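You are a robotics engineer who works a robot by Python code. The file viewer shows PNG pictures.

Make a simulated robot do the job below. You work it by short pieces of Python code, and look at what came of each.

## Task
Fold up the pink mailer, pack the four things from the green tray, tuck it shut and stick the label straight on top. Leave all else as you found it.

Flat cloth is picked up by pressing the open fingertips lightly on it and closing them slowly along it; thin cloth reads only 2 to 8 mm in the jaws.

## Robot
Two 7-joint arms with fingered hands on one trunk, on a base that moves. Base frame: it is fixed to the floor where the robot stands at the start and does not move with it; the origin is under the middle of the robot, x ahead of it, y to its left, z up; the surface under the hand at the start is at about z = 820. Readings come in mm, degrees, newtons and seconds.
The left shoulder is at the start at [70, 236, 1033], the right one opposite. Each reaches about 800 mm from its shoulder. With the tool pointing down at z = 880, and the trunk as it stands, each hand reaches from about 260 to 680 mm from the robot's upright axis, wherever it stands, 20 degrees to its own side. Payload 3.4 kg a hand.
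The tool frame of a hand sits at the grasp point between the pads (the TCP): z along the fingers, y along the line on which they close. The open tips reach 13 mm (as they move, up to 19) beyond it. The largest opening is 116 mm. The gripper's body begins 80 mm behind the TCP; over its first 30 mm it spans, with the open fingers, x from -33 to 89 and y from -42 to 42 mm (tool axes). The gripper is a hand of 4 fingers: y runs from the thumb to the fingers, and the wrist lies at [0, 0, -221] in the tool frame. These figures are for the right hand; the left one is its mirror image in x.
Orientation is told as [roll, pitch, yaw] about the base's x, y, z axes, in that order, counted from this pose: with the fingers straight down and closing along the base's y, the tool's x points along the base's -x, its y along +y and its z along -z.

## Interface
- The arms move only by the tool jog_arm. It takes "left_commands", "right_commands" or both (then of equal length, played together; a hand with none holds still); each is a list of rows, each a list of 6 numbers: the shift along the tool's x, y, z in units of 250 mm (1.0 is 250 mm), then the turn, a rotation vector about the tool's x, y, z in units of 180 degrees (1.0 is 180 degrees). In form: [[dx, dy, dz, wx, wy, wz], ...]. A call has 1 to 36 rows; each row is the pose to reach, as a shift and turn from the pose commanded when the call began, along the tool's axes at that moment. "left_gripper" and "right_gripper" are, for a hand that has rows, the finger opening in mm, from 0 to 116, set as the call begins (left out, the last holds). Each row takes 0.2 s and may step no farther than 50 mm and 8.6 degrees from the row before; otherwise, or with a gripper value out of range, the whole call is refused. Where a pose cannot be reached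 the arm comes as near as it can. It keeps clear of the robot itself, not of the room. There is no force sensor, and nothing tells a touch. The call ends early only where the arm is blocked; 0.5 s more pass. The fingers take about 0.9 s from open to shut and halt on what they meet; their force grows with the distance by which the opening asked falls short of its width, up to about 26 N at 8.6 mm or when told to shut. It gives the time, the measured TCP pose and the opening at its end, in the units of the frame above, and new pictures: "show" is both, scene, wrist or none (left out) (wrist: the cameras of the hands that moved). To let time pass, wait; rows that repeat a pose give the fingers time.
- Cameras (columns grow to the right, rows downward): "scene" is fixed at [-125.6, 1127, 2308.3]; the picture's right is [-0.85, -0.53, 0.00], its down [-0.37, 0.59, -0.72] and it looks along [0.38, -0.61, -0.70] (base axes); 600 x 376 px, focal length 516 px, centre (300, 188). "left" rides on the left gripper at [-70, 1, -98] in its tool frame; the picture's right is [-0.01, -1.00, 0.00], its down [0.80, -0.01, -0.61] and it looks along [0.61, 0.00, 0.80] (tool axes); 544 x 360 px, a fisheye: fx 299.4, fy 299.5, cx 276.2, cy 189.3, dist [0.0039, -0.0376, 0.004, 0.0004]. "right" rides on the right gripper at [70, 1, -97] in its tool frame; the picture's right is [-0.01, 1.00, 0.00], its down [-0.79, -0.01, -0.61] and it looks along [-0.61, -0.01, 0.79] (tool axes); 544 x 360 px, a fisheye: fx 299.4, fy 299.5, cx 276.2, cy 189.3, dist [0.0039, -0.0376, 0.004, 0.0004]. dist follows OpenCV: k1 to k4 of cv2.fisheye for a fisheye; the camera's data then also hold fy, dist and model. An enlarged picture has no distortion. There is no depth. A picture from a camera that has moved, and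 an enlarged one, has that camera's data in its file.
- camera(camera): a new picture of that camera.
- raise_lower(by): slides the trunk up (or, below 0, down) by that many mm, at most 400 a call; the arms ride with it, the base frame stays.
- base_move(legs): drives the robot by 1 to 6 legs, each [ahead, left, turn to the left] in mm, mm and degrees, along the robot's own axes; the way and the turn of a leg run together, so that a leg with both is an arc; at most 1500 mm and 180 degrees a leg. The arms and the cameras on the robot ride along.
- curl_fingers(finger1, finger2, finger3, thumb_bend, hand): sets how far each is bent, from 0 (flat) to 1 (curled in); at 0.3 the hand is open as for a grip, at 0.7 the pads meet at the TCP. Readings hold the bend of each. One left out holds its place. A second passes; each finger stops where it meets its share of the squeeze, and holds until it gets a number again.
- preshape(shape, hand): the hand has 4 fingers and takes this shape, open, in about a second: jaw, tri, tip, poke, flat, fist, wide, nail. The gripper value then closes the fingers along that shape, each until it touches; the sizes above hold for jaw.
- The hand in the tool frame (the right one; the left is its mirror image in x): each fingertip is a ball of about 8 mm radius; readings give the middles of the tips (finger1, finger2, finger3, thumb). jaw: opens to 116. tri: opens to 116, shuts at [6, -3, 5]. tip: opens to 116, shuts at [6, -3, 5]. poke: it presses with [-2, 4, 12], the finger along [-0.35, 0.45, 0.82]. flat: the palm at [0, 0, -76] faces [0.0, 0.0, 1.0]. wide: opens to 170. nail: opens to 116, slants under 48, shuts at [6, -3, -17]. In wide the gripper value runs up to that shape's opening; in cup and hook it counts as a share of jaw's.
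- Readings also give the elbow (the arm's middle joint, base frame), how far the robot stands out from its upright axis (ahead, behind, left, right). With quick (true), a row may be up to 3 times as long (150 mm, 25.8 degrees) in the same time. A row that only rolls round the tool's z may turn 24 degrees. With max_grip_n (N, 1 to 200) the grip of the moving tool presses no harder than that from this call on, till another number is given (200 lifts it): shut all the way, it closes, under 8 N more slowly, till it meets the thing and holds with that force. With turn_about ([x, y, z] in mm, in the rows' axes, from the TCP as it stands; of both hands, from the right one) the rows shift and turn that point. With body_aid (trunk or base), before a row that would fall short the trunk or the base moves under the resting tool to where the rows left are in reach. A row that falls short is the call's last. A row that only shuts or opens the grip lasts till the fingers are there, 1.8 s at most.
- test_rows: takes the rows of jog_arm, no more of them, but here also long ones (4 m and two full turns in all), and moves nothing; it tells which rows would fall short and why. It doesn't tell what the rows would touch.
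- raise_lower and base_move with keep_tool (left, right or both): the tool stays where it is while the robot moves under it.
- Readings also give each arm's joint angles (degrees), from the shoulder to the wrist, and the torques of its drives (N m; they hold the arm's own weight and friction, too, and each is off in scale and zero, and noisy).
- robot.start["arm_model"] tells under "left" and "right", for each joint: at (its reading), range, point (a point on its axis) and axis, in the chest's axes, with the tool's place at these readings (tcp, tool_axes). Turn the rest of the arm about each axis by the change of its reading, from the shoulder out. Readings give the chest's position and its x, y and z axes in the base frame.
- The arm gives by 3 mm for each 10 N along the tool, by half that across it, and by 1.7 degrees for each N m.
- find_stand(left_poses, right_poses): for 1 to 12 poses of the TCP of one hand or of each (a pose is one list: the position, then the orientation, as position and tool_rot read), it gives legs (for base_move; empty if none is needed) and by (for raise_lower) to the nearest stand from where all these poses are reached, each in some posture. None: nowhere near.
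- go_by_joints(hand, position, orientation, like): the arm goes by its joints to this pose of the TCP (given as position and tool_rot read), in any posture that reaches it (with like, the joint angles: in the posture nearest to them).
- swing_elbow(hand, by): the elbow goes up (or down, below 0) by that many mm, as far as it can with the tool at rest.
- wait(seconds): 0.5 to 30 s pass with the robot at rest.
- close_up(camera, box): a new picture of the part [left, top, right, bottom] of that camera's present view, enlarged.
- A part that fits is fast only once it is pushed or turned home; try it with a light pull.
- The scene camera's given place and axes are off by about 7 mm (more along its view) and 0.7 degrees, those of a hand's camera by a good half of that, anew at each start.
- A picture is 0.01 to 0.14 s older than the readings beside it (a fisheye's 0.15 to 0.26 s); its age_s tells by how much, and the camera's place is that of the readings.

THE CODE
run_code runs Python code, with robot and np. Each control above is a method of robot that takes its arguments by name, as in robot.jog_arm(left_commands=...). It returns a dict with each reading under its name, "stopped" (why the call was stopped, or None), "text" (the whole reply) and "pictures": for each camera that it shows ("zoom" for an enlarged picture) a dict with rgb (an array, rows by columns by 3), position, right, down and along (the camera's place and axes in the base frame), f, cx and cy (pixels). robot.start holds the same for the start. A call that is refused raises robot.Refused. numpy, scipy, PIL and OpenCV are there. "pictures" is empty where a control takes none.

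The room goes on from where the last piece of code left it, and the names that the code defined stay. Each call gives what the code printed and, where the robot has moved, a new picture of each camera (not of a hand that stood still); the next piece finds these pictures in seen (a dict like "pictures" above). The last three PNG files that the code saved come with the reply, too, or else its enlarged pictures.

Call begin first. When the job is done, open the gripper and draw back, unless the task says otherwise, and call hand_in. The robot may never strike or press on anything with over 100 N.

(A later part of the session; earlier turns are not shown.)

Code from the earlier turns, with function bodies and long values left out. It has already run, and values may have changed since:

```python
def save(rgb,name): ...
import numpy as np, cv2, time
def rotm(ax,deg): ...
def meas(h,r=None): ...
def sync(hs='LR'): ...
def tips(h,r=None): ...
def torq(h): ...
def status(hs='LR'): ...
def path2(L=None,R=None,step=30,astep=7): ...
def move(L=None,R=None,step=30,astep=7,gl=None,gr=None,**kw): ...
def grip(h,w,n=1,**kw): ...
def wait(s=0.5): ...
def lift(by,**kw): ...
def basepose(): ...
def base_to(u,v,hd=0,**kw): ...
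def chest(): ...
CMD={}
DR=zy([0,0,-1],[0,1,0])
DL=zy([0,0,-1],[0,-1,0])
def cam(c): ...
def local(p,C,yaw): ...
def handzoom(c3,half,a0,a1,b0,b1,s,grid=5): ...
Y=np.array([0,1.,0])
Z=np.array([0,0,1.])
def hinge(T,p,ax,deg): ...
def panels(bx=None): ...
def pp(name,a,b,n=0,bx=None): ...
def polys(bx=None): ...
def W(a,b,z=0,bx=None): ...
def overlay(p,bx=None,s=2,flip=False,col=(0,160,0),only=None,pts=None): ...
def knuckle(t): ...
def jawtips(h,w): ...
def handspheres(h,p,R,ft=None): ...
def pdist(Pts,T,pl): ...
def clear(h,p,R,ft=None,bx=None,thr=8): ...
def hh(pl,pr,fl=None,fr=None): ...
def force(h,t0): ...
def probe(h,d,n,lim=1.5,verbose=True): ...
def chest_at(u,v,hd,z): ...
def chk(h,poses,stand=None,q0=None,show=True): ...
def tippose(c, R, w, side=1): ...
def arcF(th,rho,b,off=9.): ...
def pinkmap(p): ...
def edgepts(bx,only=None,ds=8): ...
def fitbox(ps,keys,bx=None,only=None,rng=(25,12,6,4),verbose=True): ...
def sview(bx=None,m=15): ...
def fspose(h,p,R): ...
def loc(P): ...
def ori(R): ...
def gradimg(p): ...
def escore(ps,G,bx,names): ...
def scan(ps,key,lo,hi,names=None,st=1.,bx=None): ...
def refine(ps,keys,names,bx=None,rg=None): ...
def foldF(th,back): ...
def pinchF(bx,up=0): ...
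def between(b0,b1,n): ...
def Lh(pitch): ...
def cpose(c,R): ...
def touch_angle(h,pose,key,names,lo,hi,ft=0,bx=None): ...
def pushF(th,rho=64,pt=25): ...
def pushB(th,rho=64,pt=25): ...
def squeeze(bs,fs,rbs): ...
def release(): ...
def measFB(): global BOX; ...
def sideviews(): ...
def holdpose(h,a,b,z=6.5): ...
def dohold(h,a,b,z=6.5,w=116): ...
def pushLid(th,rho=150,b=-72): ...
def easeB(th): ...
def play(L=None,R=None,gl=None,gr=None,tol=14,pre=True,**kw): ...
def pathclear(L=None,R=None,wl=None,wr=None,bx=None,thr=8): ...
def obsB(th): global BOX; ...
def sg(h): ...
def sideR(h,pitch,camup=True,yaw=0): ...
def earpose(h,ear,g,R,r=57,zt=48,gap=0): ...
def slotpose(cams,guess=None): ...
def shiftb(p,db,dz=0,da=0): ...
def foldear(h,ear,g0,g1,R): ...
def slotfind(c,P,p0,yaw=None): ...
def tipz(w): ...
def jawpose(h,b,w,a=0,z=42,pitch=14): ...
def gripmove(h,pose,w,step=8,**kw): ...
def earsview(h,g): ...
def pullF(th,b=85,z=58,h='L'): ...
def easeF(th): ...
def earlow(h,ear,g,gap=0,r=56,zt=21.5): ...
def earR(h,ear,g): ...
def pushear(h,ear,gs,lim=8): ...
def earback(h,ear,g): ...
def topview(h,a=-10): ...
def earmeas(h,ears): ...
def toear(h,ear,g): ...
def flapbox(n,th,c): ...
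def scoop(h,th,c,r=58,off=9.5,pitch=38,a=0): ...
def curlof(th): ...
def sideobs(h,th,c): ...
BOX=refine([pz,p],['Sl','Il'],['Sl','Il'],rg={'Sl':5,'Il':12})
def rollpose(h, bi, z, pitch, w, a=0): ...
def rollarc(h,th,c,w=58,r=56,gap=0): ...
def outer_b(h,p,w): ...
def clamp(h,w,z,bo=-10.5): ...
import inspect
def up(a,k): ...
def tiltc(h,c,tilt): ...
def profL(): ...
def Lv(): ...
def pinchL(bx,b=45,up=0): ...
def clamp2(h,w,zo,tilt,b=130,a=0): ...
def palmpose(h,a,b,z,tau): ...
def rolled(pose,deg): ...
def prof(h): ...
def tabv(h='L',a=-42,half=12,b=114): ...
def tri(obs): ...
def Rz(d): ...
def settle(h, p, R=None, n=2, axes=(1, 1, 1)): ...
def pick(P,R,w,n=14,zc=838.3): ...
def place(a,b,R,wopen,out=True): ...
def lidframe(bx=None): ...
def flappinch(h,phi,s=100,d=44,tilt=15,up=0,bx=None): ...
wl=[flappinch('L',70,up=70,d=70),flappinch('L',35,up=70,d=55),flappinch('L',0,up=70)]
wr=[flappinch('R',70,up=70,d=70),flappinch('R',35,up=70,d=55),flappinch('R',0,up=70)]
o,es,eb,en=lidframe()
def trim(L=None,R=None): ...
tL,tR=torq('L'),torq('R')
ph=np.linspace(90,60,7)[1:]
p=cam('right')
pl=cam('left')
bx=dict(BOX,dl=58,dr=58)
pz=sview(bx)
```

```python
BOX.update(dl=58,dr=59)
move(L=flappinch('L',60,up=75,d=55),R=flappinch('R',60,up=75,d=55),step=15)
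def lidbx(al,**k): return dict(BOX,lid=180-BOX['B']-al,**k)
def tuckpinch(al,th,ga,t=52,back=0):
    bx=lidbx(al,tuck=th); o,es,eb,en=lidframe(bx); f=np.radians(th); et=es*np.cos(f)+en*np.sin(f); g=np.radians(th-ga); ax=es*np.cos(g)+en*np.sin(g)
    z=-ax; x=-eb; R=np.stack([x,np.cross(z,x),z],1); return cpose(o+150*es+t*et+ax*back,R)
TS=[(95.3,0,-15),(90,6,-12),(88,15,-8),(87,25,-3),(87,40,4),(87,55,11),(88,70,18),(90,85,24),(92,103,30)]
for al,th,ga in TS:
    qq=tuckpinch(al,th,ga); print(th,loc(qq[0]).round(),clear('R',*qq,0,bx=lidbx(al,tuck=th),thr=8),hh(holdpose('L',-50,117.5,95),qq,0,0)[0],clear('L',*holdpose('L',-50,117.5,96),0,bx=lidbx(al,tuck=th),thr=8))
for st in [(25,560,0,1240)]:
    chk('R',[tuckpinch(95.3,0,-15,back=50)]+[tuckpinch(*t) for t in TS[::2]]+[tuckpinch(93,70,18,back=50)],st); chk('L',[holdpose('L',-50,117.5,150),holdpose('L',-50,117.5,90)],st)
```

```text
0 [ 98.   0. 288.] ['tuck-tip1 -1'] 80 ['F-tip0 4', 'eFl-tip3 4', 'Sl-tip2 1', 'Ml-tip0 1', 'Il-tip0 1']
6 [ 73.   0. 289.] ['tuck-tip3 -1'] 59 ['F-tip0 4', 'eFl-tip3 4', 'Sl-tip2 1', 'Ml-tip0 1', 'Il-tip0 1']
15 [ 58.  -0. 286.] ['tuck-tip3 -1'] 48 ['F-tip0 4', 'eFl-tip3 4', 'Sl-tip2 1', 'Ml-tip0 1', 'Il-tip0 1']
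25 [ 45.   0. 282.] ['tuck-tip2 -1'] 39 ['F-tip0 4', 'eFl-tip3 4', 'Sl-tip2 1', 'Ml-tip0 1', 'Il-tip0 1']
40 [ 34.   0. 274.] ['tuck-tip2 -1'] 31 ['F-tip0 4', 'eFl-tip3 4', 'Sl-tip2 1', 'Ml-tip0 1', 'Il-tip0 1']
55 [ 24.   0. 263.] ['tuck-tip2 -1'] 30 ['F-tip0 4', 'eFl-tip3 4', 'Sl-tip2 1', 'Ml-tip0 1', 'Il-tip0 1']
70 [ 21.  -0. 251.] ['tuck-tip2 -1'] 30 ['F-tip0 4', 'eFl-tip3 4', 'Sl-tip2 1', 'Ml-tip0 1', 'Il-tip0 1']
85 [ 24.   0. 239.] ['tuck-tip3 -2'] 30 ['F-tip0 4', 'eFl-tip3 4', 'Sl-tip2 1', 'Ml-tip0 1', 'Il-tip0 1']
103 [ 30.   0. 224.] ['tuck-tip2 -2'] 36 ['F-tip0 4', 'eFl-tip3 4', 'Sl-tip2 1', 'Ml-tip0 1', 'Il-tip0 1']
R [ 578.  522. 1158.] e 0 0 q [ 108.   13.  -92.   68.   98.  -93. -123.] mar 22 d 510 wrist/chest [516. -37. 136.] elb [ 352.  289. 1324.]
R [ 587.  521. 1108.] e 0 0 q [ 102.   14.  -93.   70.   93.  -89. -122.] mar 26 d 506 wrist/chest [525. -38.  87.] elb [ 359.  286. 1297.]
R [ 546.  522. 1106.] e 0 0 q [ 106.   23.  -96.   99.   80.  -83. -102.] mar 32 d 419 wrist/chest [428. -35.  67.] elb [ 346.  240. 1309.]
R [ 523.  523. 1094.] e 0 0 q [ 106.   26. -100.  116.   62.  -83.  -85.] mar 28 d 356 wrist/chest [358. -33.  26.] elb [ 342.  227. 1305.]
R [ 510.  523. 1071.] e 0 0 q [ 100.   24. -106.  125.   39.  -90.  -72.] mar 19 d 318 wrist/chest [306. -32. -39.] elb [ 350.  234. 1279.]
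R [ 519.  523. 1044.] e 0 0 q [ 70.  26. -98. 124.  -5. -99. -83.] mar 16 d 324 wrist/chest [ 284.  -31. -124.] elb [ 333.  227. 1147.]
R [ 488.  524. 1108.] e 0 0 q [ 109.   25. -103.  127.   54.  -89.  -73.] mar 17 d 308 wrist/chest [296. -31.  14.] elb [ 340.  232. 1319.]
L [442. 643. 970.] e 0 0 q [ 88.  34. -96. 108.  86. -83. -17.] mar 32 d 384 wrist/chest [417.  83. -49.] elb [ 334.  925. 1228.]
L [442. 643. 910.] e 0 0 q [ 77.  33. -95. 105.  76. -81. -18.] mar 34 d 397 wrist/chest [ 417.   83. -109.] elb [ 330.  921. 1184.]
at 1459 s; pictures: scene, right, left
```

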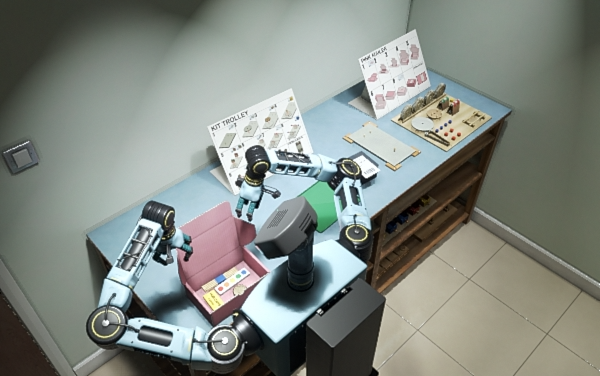

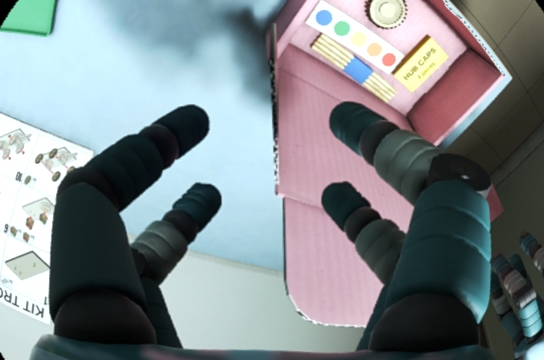

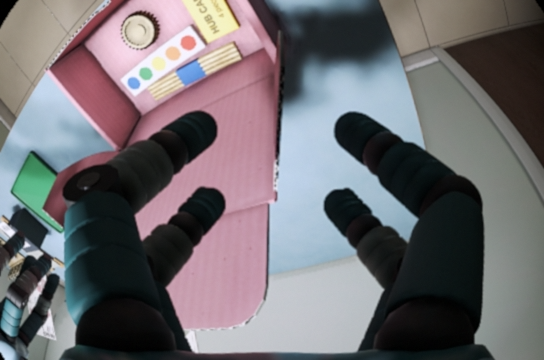

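```python
def tuckpinch(al,th,ga,t=52,back=0,b=-12):
    bx=lidbx(al,tuck=th); o,es,eb,en=lidframe(bx); f=np.radians(th); et=es*np.cos(f)+en*np.sin(f); g=np.radians(th-ga); ax=es*np.cos(g)+en*np.sin(g)
    z=-ax; x=-eb; R=np.stack([x,np.cross(z,x),z],1); return cpose(o+150*es+t*et+ax*back+b*eb,R)
move(L=(W(-30,165,270),ori(DL)),R=(W(-20,-200,275),rotm(Z,45)@ori(DR)),step=20,astep=8)
lift(94); base_to(25,560,0); print(basepose(),chest()[0]); status()
move(L=(W(-46,117.5,150),ori(DL)),gl=0,step=20); move(L=(W(-46,117.5,108),ori(DL)),step=10); wait(); trim(L=(W(-46,117.5,106),ori(DL)))
pl=cam('left'); save(overlay(pl,BOX,s=1.5),'c.png')
tL=torq('L'); move(L=(W(-46,117.5,90),ori(DL)),step=3); wait(); print(force('L',tL).round(1),loc(meas('L')[0]).round(1))
wr=[(W(20,-100,370),tuckpinch(95.3,0,-15)[1]),tuckpinch(95.3,0,-15,back=60)]; pathclear(R=wr,wr=44); move(R=wr,step=22,astep=8); wait(); trim(R=tuckpinch(95.3,0,-15,back=55))
p=cam('right'); save(overlay(p,BOX,s=1.5),'b.png'); pz=sview(BOX); save(overlay(pz,BOX,s=2),'a.png')
```

```text
(np.float64(25.299400960721908), np.float64(561.3719892469062), np.float64(0.3999999999999986)) [  30.56073416  560.31445772 1252.1       ]
L p [ 403.2  722.6 1183.5] err [0. 0. 0.] aerr 0.0 z [-0.01  0.01 -1.  ] y [-0.03 -1.   -0.01] w 44.2 q [ 110.   50.  -83.  117.  113. -104.  -20.]
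R p [ 406.9  357.3 1188.1] err [0. 0. 0.] aerr 0.0 z [ 0.  0. -1.] y [-0.68  0.73 -0.  ] w 44.0 q [ 103.   57.  -74.  119.  110. -109.  -69.]
trim [('L', array([-0.6, -0.1, -0.6]))]
[  2.1  -3.6 -20.8] [-47.5 116.5  96.6]
pathclear n 18 {} hands (86, 'wrist', 'dist1', 17)
trim [('R', array([-0.4,  1.4,  0.4]))]
at 1479 s; pictures: scene, right, left, c.png, b.png, a.png
```

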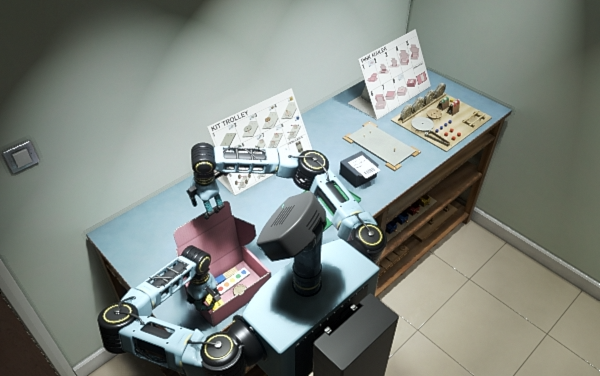

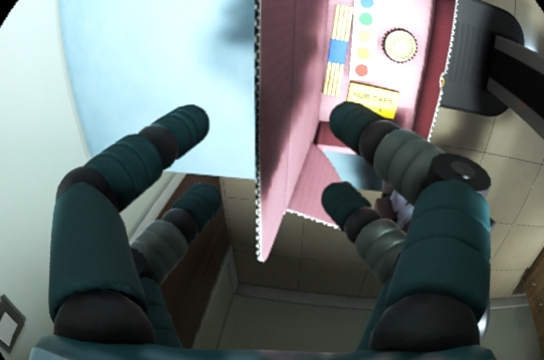

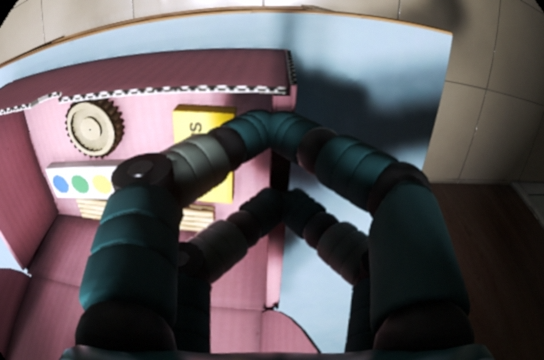

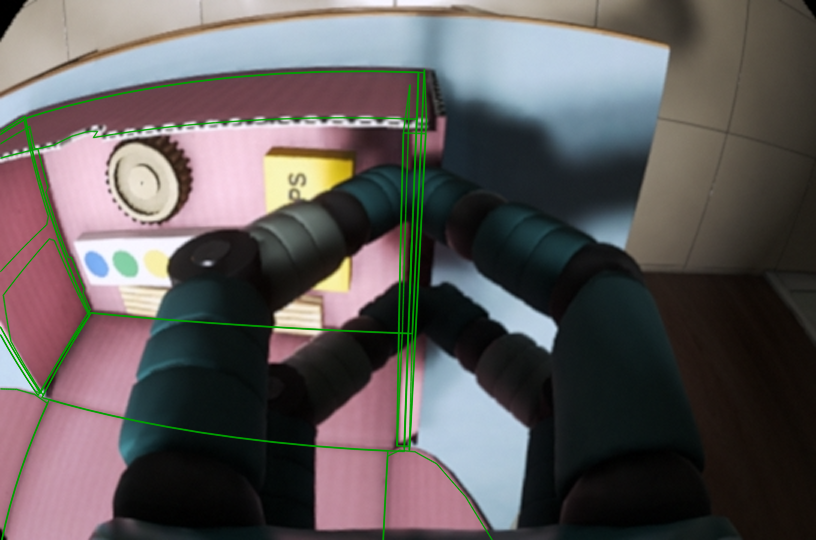

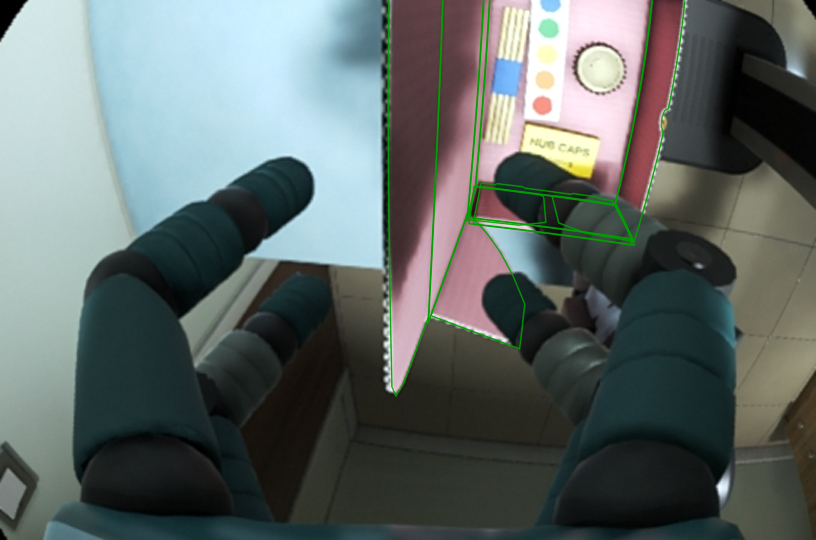

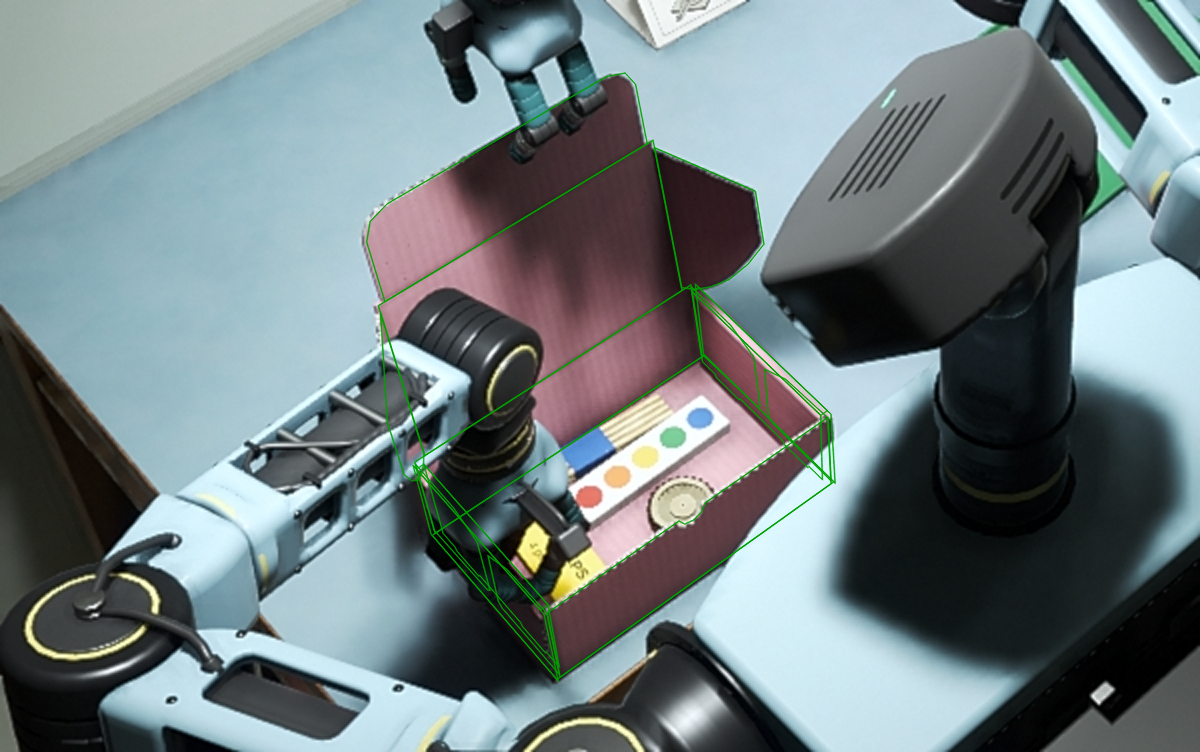

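```python
move(R=tuckpinch(95.5,0,-15),step=10); wait(); grip('R',0,2,max_grip_n=20); wait(0.8); tR=torq('R')
def interp(TS,n=2):
    out=[]
    for a,b in zip(TS[:-1],TS[1:]):
        for f in np.linspace(0,1,n+1)[1:]: out.append(tuple(np.array(a)*(1-f)+np.array(b)*f))
    return out
for i in (0,2):
    move(R=[tuckpinch(*t) for t in interp(TS[i:i+3])],step=6,astep=4); print(TS[i+2],force('R',tR).round(1),force('L',tL).round(1))
move(R=[tuckpinch(*t) for t in interp(TS[4:6])],step=6,astep=4); wait(); status()
bx=lidbx(87,tuck=55); pz=sview(bx); save(overlay(pz,bx,s=2),'a.png'); p=cam('right'); save(overlay(p,bx,s=1.5),'b.png')
```

```text
Traceback (most recent call last):
  File "code164", line 8, in <module>
    move(R=[tuckpinch(*t) for t in interp(TS[i:i+3])],step=6,astep=4); print(TS[i+2],force('R',tR).round(1),force('L',tL).round(1))
    ~~~~^^^^^^^^^^^^^^^^^^^^^^^^^^^^^^^^^^^^^^^^^^^^^^^^^^^^^^^^^^^^^
TypeError: interp() takes from 1 to 2 positional arguments but 3 were given
at 1484 s; pictures: scene, right
```

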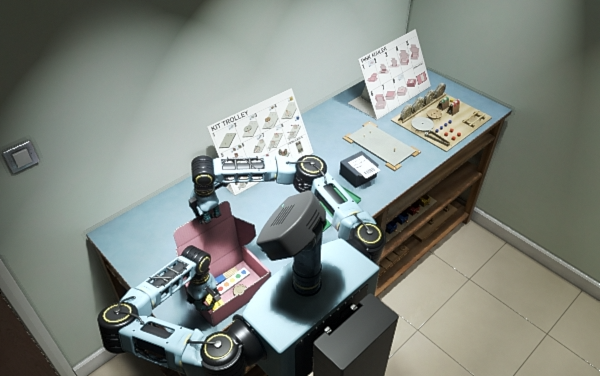

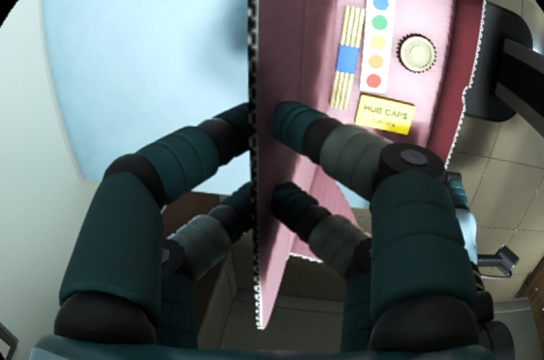

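```python
import dis,types
lerps=interp
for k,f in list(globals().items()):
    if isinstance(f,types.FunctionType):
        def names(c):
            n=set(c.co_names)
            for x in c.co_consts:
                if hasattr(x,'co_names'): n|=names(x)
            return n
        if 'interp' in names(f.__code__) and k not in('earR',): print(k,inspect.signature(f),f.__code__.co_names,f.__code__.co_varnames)
def showcall(f):
    ins=list(dis.get_instructions(f)); print(f.__name__,' '.join('%s:%s'%(i.opname.replace('LOAD_','L').replace('STORE_','S'),i.argrepr) for i in ins))
showcall(path2)
```

```text
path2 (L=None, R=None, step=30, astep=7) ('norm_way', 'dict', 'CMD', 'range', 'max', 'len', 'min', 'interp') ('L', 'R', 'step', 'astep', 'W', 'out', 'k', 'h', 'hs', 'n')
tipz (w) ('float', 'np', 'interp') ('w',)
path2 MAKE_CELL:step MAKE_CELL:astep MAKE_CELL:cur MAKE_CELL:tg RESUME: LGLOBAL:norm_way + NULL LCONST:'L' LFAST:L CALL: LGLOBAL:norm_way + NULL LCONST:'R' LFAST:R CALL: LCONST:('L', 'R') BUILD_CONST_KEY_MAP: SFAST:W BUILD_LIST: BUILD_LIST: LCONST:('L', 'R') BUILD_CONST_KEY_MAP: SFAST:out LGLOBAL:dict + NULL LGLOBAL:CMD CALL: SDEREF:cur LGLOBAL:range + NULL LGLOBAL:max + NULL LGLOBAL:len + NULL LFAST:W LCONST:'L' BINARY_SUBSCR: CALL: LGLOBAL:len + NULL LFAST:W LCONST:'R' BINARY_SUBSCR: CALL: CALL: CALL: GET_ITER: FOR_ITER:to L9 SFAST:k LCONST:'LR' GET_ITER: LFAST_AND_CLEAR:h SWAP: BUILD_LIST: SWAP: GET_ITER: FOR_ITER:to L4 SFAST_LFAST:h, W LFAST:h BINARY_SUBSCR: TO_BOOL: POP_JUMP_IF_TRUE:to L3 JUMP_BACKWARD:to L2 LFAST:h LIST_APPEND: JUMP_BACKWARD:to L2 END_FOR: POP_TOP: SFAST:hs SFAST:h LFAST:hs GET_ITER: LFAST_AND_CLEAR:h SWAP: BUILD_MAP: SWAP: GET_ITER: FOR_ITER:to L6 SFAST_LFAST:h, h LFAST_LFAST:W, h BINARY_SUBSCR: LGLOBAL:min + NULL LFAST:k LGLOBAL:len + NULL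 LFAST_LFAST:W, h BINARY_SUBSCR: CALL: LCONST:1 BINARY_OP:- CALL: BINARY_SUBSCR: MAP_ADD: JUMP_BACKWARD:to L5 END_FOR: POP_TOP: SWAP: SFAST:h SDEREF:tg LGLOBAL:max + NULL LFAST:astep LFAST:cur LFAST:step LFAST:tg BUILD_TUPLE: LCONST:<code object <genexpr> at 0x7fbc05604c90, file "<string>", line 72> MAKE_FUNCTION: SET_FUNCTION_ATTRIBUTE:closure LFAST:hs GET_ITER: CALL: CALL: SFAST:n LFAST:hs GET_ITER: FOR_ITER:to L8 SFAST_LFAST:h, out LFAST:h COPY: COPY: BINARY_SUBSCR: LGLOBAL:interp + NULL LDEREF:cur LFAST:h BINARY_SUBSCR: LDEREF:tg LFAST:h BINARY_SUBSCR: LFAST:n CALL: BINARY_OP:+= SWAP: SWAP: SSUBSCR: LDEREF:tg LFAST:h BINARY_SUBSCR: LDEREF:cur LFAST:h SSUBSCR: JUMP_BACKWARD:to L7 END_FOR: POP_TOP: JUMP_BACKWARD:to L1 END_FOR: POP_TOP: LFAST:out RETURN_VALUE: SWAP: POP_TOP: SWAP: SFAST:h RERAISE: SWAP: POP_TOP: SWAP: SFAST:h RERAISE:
at 1484 s; pictures: none, as the robot has not moved
```

```python
from scipy.spatial.transform import Rotation as _Rot
def interp(a,b,n):
    p0,R0_=np.array(a[0],float),np.array(a[1],float); p1=np.array(b[0],float); R1=R0_ if b[1] is None else np.array(b[1],float)
    w=_Rot.from_matrix(R1@R0_.T).as_rotvec()
    return [(p0+(p1-p0)*k/n,_Rot.from_rotvec(w*k/n).as_matrix()@R0_) for k in range(1,n+1)]
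o_=path2(R=[tuckpinch(*t) for t in lerps(TS[0:3])],step=6,astep=4); print(len(o_['R']),o_['R'][0][0].round(1),CMD['R'][0].round(1),np.abs(o_['R'][-1][1]-tuckpinch(*TS[2])[1]).max(),np.abs(o_['R'][-1][0]-tuckpinch(*TS[2])[0]).max())
for i in (0,2):
    move(R=[tuckpinch(*t) for t in lerps(TS[i:i+3])],step=6,astep=4); print(TS[i+2],force('R',tR).round(1),force('L',tL).round(1))
move(R=[tuckpinch(*t) for t in lerps(TS[4:6])],step=6,astep=4); wait(); status()
bx=lidbx(87,tuck=55); pz=sview(bx); save(overlay(pz,bx,s=2),'a.png'); p=cam('right'); save(overlay(p,bx,s=1.5),'b.png')
```

```text
10 [ 582.8  509.4 1108.5] [ 587.2  509.3 1108.2] 3.582203977892107e-15 0.0
(88, 15, -8) [ 0.5 -2.6 -3.4] [  0.1   2.9 -19.7]
(87, 40, 4) [  3.3  -0.9 -17.7] [ -2.    1.4 -19.1]
L p [446.3 642.4 916.7] err [-0.  -0.4  6.7] aerr 0.5 z [-0.   -0.01 -1.  ] y [-0.03 -1.    0.01] w 0.0 q [  84.   31. -103.  104.   81.  -75.  -16.]
R p [ 510.   510.9 1089.5] err [-3.1 -0.4  6.5] aerr 0.9 z [ 0.73 -0.   -0.68] y [-0.68  0.02 -0.73] w 0.7 q [ 98.  31. -99. 126.  45. -88. -81.]
at 1491 s; pictures: scene, right, a.png, b.png
```

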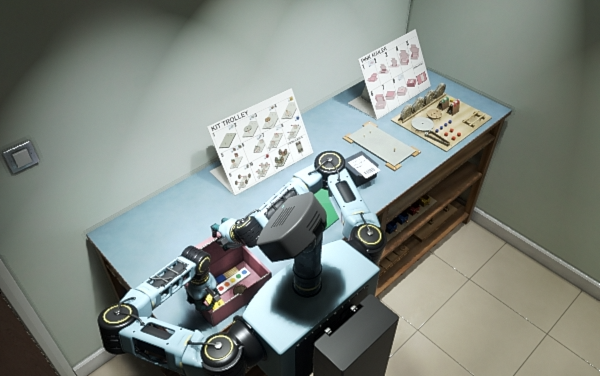

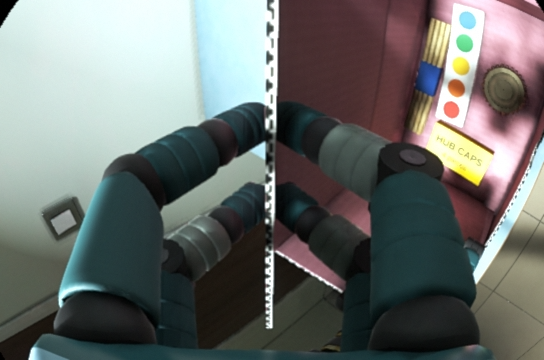

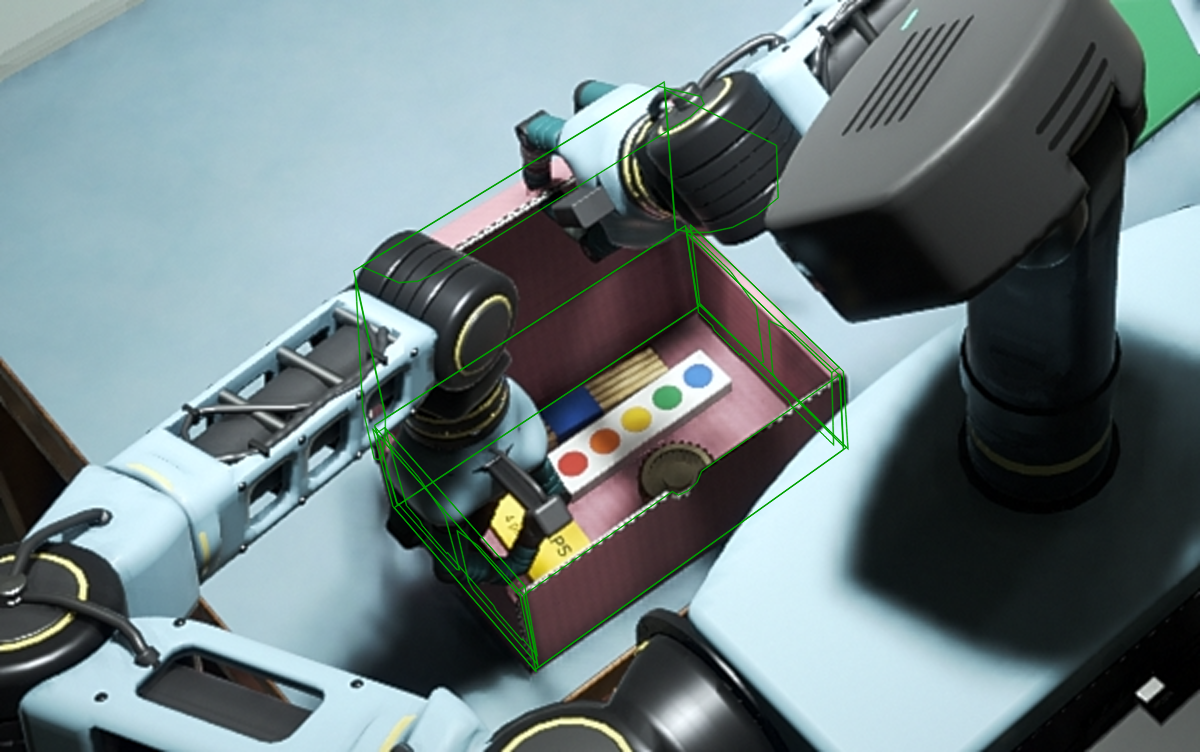

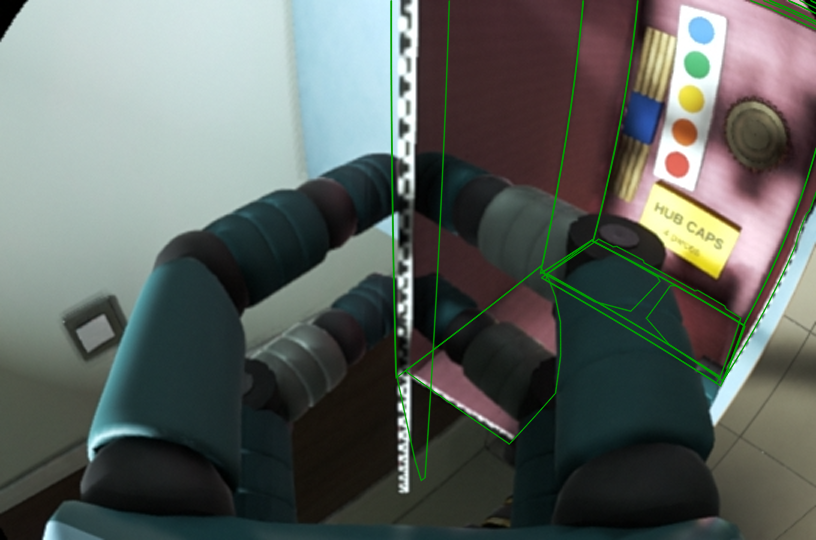

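```python
def tuckmeas(al,th):
    bx=lidbx(al,tuck=th); p=cam('right'); pz=sview(bx)
    bx=refine([p,pz],['lid','tuck'],['tuck','dl','dr','lid'],bx,rg={'lid':8,'tuck':16}); return bx,p,pz
move(R=[tuckpinch(*t) for t in lerps(TS[5:8])],step=6,astep=4); wait(); status(); print(force('R',tR).round(1),force('L',tL).round(1))
bx,p,pz=tuckmeas(89,78); save(overlay(pz,bx,s=2),'a.png'); save(overlay(p,bx,s=1.5),'b.png')
```

```text
L p [446.3 642.3 916.7] err [ 0.  -0.5  6.7] aerr 0.5 z [-0.   -0.01 -1.  ] y [-0.03 -1.    0.01] w 0.0 q [  84.   31. -103.  104.   81.  -75.  -16.]
R p [ 511.5  510.9 1063.4] err [-1.  -0.4  4.2] aerr 1.4 z [ 0.88 -0.   -0.48] y [-0.48  0.02 -0.88] w 0.8 q [  94.   28. -110.  130.   22.  -93.  -70.]
[ -1.7  -2.9 -13.2] [ -0.6   1.4 -20. ]
refine {'lid': 3.5, 'tuck': 79.0}
at 1493 s; pictures: scene, right, a.png, b.png
```

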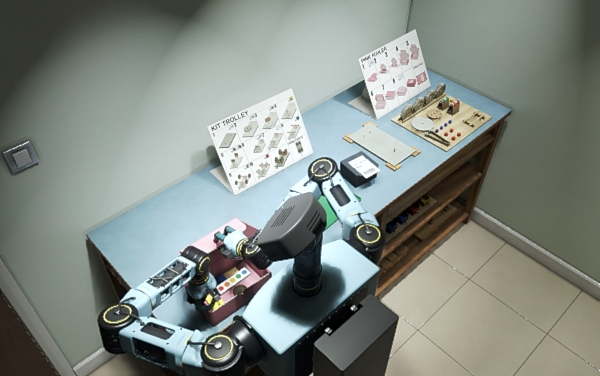

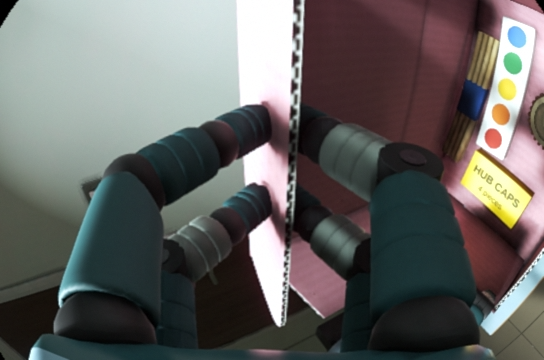

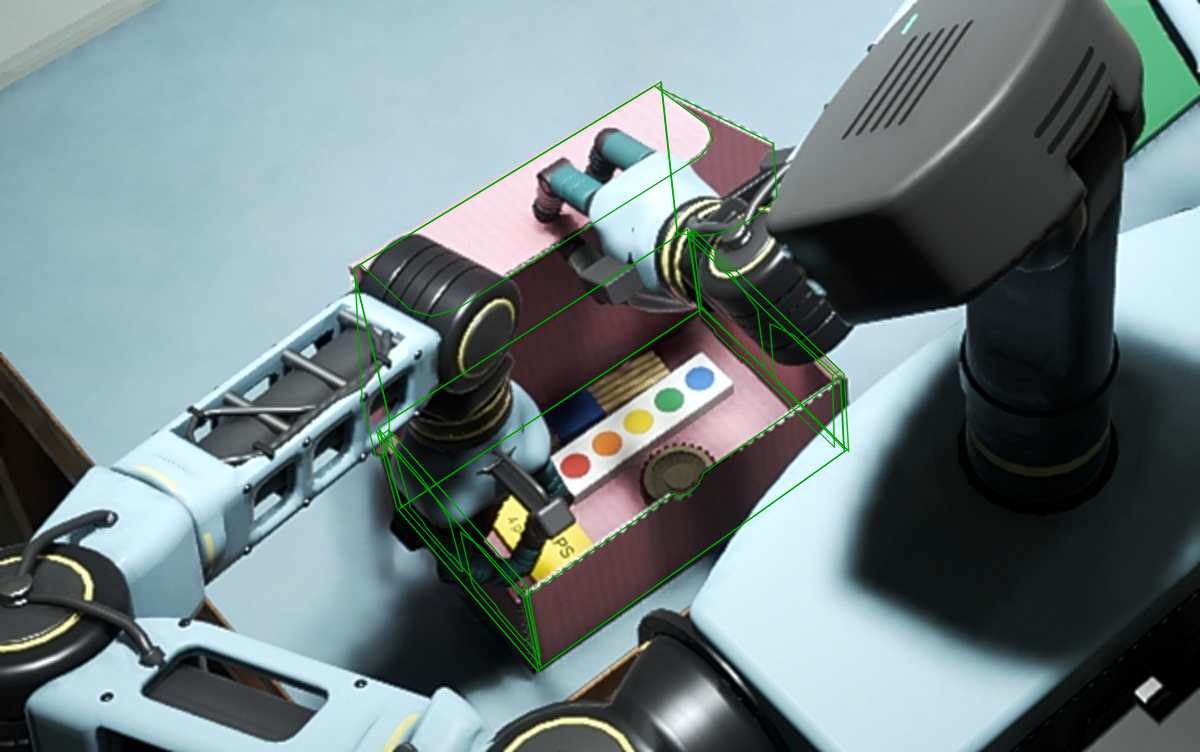

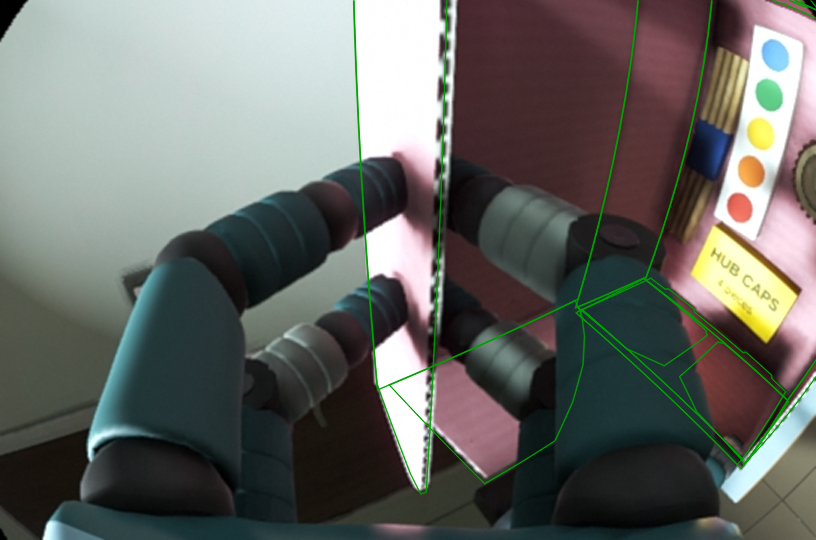

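```python
move(R=[tuckpinch(*t) for t in lerps([TS[7],(91,96,27),(92,107,30)])],step=6,astep=4); wait(); print(force('R',tR).round(1),force('L',tL).round(1))
bx,p,pz=tuckmeas(91,102); save(overlay(p,bx,s=1.5),'b.png')
move(R=[tuckpinch(*t) for t in lerps([(92,107,30),(92,88,20),(93,70,8)],3)],step=6,astep=4); grip('R',50,2,max_grip_n=200); wait(1.0)
bx,p,pz=tuckmeas(94,68); save(overlay(pz,bx,s=2),'a.png'); save(overlay(p,bx,s=1.5),'c.png')
```

```text
[ -5.9  -4.6 -12.4] [ -0.7   1.6 -20. ]
refine {'lid': -0.5, 'tuck': 102.0}
refine {'lid': -2.0, 'tuck': 71.0}
at 1499 s; pictures: scene, right, b.png, a.png, c.png
```

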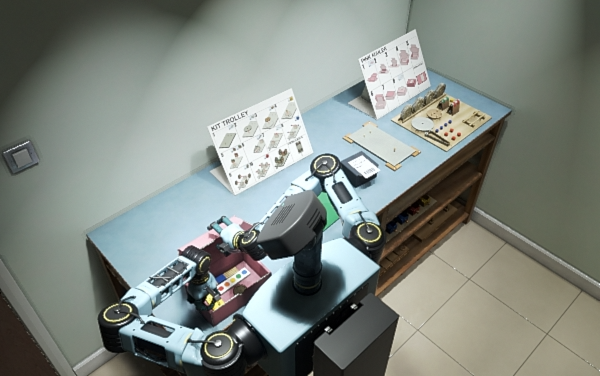

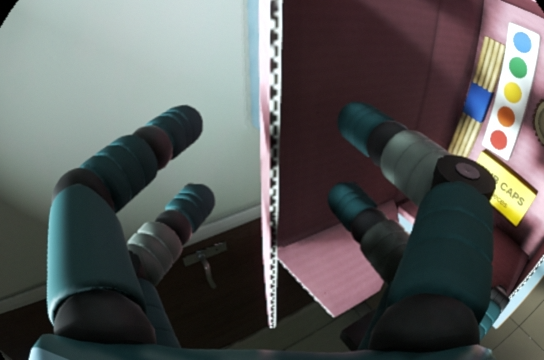

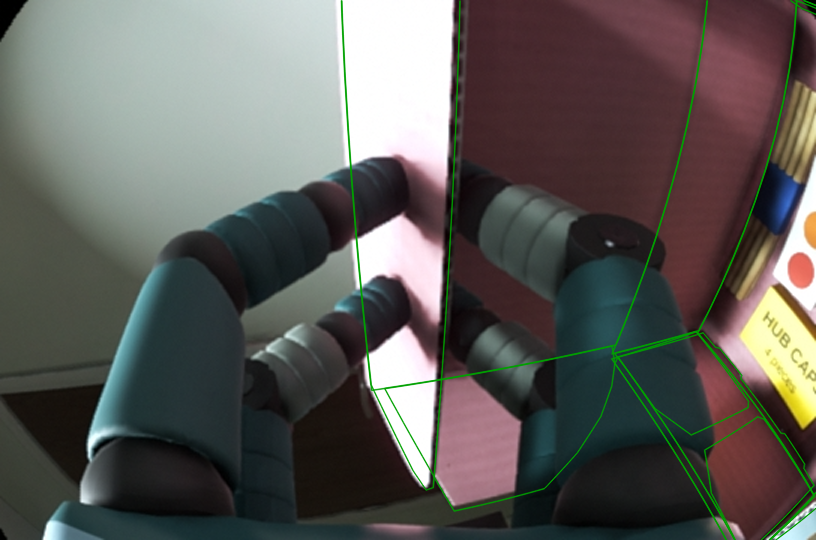

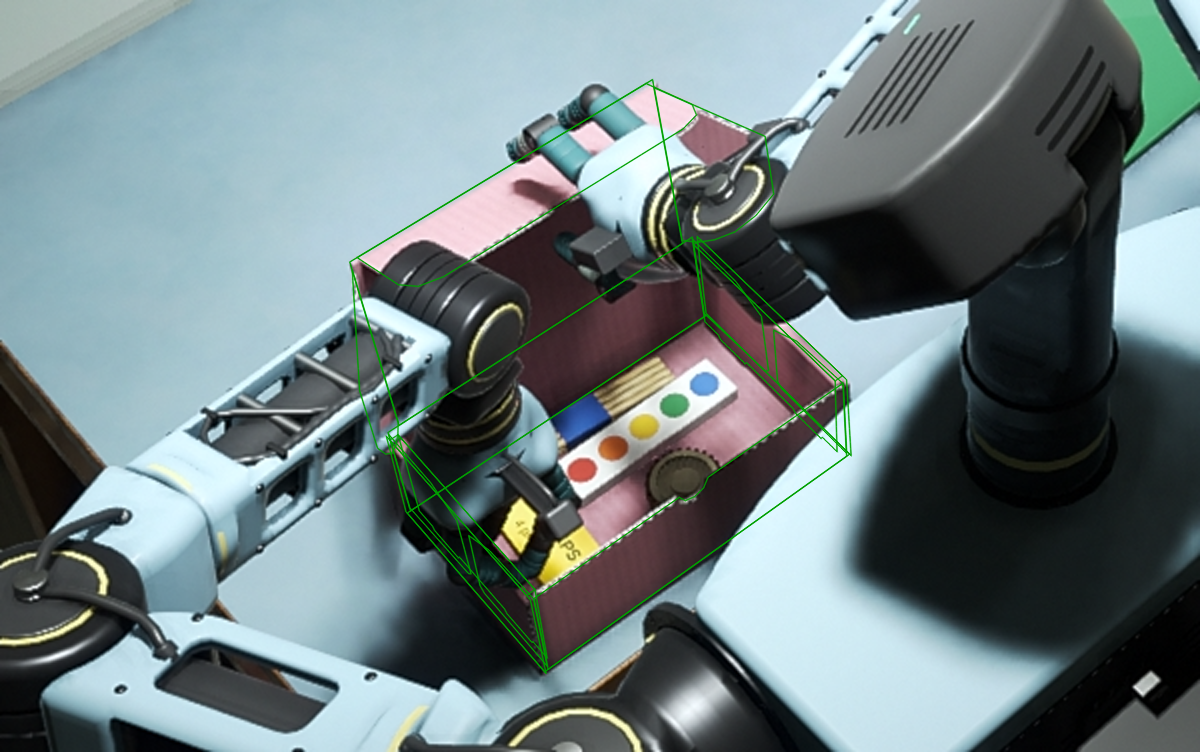

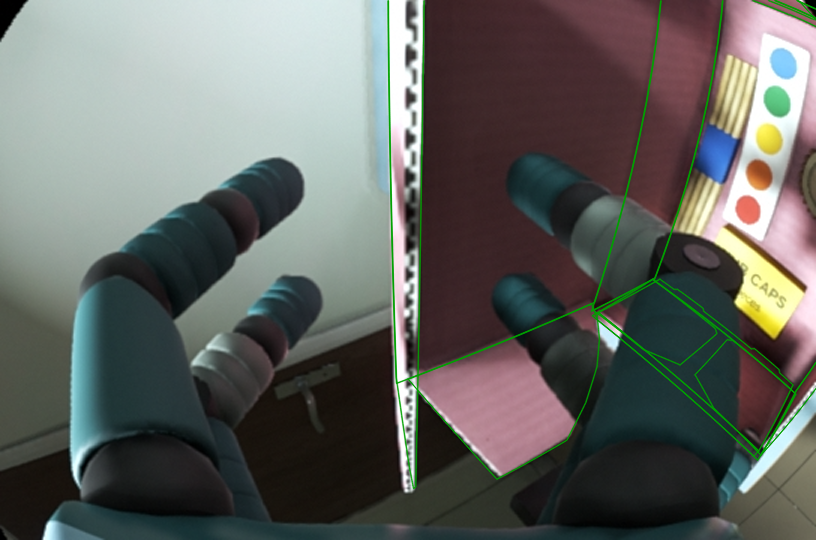

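```python
BOX.update(tuck=70,lid=-2.3)
move(R=[tuckpinch(93,70,8,back=45),shiftb(tuckpinch(93,70,8,back=50),-90,0,0)],step=15)
move(L=(W(-46,117.5,110),None),step=5); move(L=(W(-60,190,200),None),step=20)
def Bof(al): return 87.5+3*float(np.clip((95-al)/20,0,1))
def lb(al,**k):
    Bv=Bof(al); return dict(BOX,B=Bv,lid=180-Bv-al,**k)
def straddle(h,al,phi,out=0,s=100,d=45,yaw=25,w=44):
    o,es,eb,en=lidframe(lb(al)); g=sg(h); f=np.radians(phi); ed=g*eb*np.cos(f)+en*np.sin(f); no=g*eb*np.sin(f)-en*np.cos(f); y=np.radians(yaw)
    z=-g*eb*np.cos(y)+en*np.sin(y); x=es*(1 if h=='R' else -1); R=np.stack([x,np.cross(z,x),z],1)
    side=1 if R[:,1]@en>0 else -1
    return tippose(o+es*s+g*110*eb+ed*d+no*9-z*out,R,w,side)
for al,phi in [(95,58),(95,92),(70,92),(45,92),(35,92)]:
    bx=lb(al,dl=phi,dr=phi); print(al,phi,[clear(h,*straddle(h,al,phi),44,bx=bx,thr=8) for h in 'LR'])
for st in [(90,524,0,1130)]:
    for h in 'LR': chk(h,[straddle(h,95,58,out=50),straddle(h,95,58),straddle(h,95,92),straddle(h,70,92),straddle(h,40,92)],st)
```

```text
Traceback (most recent call last):
  File "code169", line 2, in <module>
    move(R=[tuckpinch(93,70,8,back=45),shiftb(tuckpinch(93,70,8,back=50),-90,0,0)],step=15)
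    ~~~~^^^^^^^^^^^^^^^^^^^^^^^^^^^^^^^^^^^^^^^^^^^^^^^^^^^^^^^^^^^^^^^^^^^^^^^^^^^^^^^^^^^
RuntimeError: not moved: right hand would fall short: row 9, 10 (row 9: joint 4 at its end (1 is at the shoulder); short by 14.0 mm and 0.0 degrees; the last pose is in reach with the trunk moved by 100.0 mm; with body_aid the robot looks for a place from which the rows are in reach)
right fingertips at the last pose, as now bent (base frame): [[557.0, 264.0, 1072.0], [566.0, 300.0, 1072.0], [599.0, 292.0, 1129.0], [589.0, 256.0, 1129.0]]
at 1499 s; pictures: scene
```

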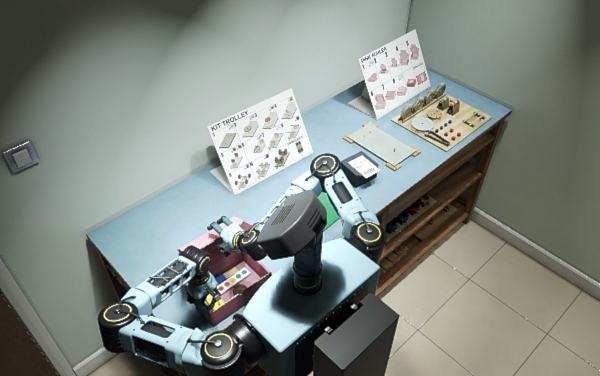

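```python
qq=tuckpinch(93,70,8,back=45)
way=[qq,(W(-10,-20,330),rotm(Y,-35)@rotm(Z,90)@ori(DR)),(W(10,-120,350),rotm(Y,-10)@rotm(Z,90)@ori(DR)),(W(30,-230,300),rotm(Z,90)@ori(DR))]
print([w_[1][:,2].round(2) for w_ in way]); pathclear(R=way,wr=50)
move(R=way[0],step=12); move(R=way[1:],step=20,astep=7)
move(L=(W(-46,117.5,110),None),step=5); move(L=(W(-50,215,215),None),step=20)
def Bof(al): return 87.5+3*float(np.clip((95-al)/20,0,1))
def lb(al,**k):
    Bv=Bof(al); return dict(BOX,B=Bv,lid=180-Bv-al,**k)
def straddle(h,al,phi,out=0,s=100,d=45,yaw=25,w=44):
    o,es,eb,en=lidframe(lb(al)); g=sg(h); f=np.radians(phi); ed=g*eb*np.cos(f)+en*np.sin(f); no=g*eb*np.sin(f)-en*np.cos(f); y=np.radians(yaw)
    z=-g*eb*np.cos(y)+en*np.sin(y); x=es*(1 if h=='R' else -1); R=np.stack([x,np.cross(z,x),z],1)
    side=1 if R[:,1]@en>0 else -1
    return tippose(o+es*s+g*110*eb+ed*d+no*9-z*out,R,w,side)
for al,phi in [(95,58),(95,92),(70,92),(45,92),(35,92)]:
    bx=lb(al,dl=phi,dr=phi); print(al,phi,[clear(h,*straddle(h,al,phi),44,bx=bx,thr=8) for h in 'LR'])
for st in [(90,524,0,1130)]:
    for h in 'LR': chk(h,[straddle(h,95,58,out=50),straddle(h,95,58),straddle(h,95,92),straddle(h,70,92),straddle(h,40,92)],st)
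```

```text
[array([ 0.86, -0.02, -0.52]), array([ 0.57,  0.  , -0.82]), array([ 0.17,  0.  , -0.98]), array([ 0.,  0., -1.])]
pathclear n 24 {} hands (42, 'wrist', 'body', 0)
95 58 [['dl-tip3 0'], ['dr-tip3 -0']]
95 92 [['lid-tip1 0', 'dl-tip3 0'], ['lid-tip0 0', 'dr-tip3 -0']]
70 92 [['lid-tip1 0', 'dl-tip2 -0'], ['lid-tip0 0', 'dr-tip3 0']]
45 92 [['lid-tip0 0', 'dl-tip2 0'], ['lid-tip0 0', 'dr-tip3 -0']]
35 92 [['lid-tip1 0', 'dl-tip2 -0', 'Sl-tip2 0', 'Ml-tip2 -0', 'Il-tip2 0'], ['lid-tip1 0', 'dr-tip3 0', 'Sr-tip2 0', 'Mr-tip2 -0', 'Ir-tip2 0']]
L [ 600.  700. 1000.] e 8 1 q [  68.   33.  -70.   38.  161. -112.   -5.] mar 3 d 564 wrist/chest [ 598.  372. -135.] elb [ 388.  886. 1051.]
L [ 577.  655. 1002.] e 0 0 q [  51.   25.  -30.   52.  133. -111.   10.] mar 4 d 544 wrist/chest [ 586.  329. -136.] elb [371. 863. 993.]
L [ 565.  631. 1003.] e 0 0 q [  47.   25.  -28.   60.  132. -107.   13.] mar 8 d 529 wrist/chest [ 574.  305. -135.] elb [361. 861. 977.]
L [519. 632. 991.] e 0 0 q [ 39.  36. -29.  82. 130. -98.  -5.] mar 17 d 473 wrist/chest [ 522.  307. -107.] elb [322. 907. 968.]
L [481. 634. 954.] e 0 0 q [ 26.  46. -25. 102. 122. -87. -30.] mar 28 d 410 wrist/chest [ 457.  308. -104.] elb [271. 946. 964.]
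R [ 590.  342. 1000.] e 0 0 q [  59.   33.  -46.   44.  146. -112.    3.] mar 3 d 557 wrist/chest [ 587. -385. -138.] elb [ 374.  155. 1022.]
R [ 570.  388. 1002.] e 0 0 q [  46.   28.  -26.   60.  132. -107.   13.] mar 8 d 528 wrist/chest [ 567. -339. -136.] elb [354. 171. 976.]
R [ 559.  413. 1003.] e 0 0 q [  42.   26.  -24.   67.  131. -103.   16.] mar 12 d 513 wrist/chest [ 556. -314. -135.] elb [345. 175. 962.]
R [513. 414. 991.] e 0 0 q [ 34.  37. -25.  88. 128. -95.  -3.] mar 20 d 456 wrist/chest [ 505. -313. -107.] elb [307. 133. 957.]
R [475. 415. 954.] e 0 0 q [ 22.  46. -21. 106. 120. -84. -27.] mar 31 d 393 wrist/chest [ 439. -311. -104.] elb [256.  98. 955.]
at 1508 s; pictures: scene, right, left
```

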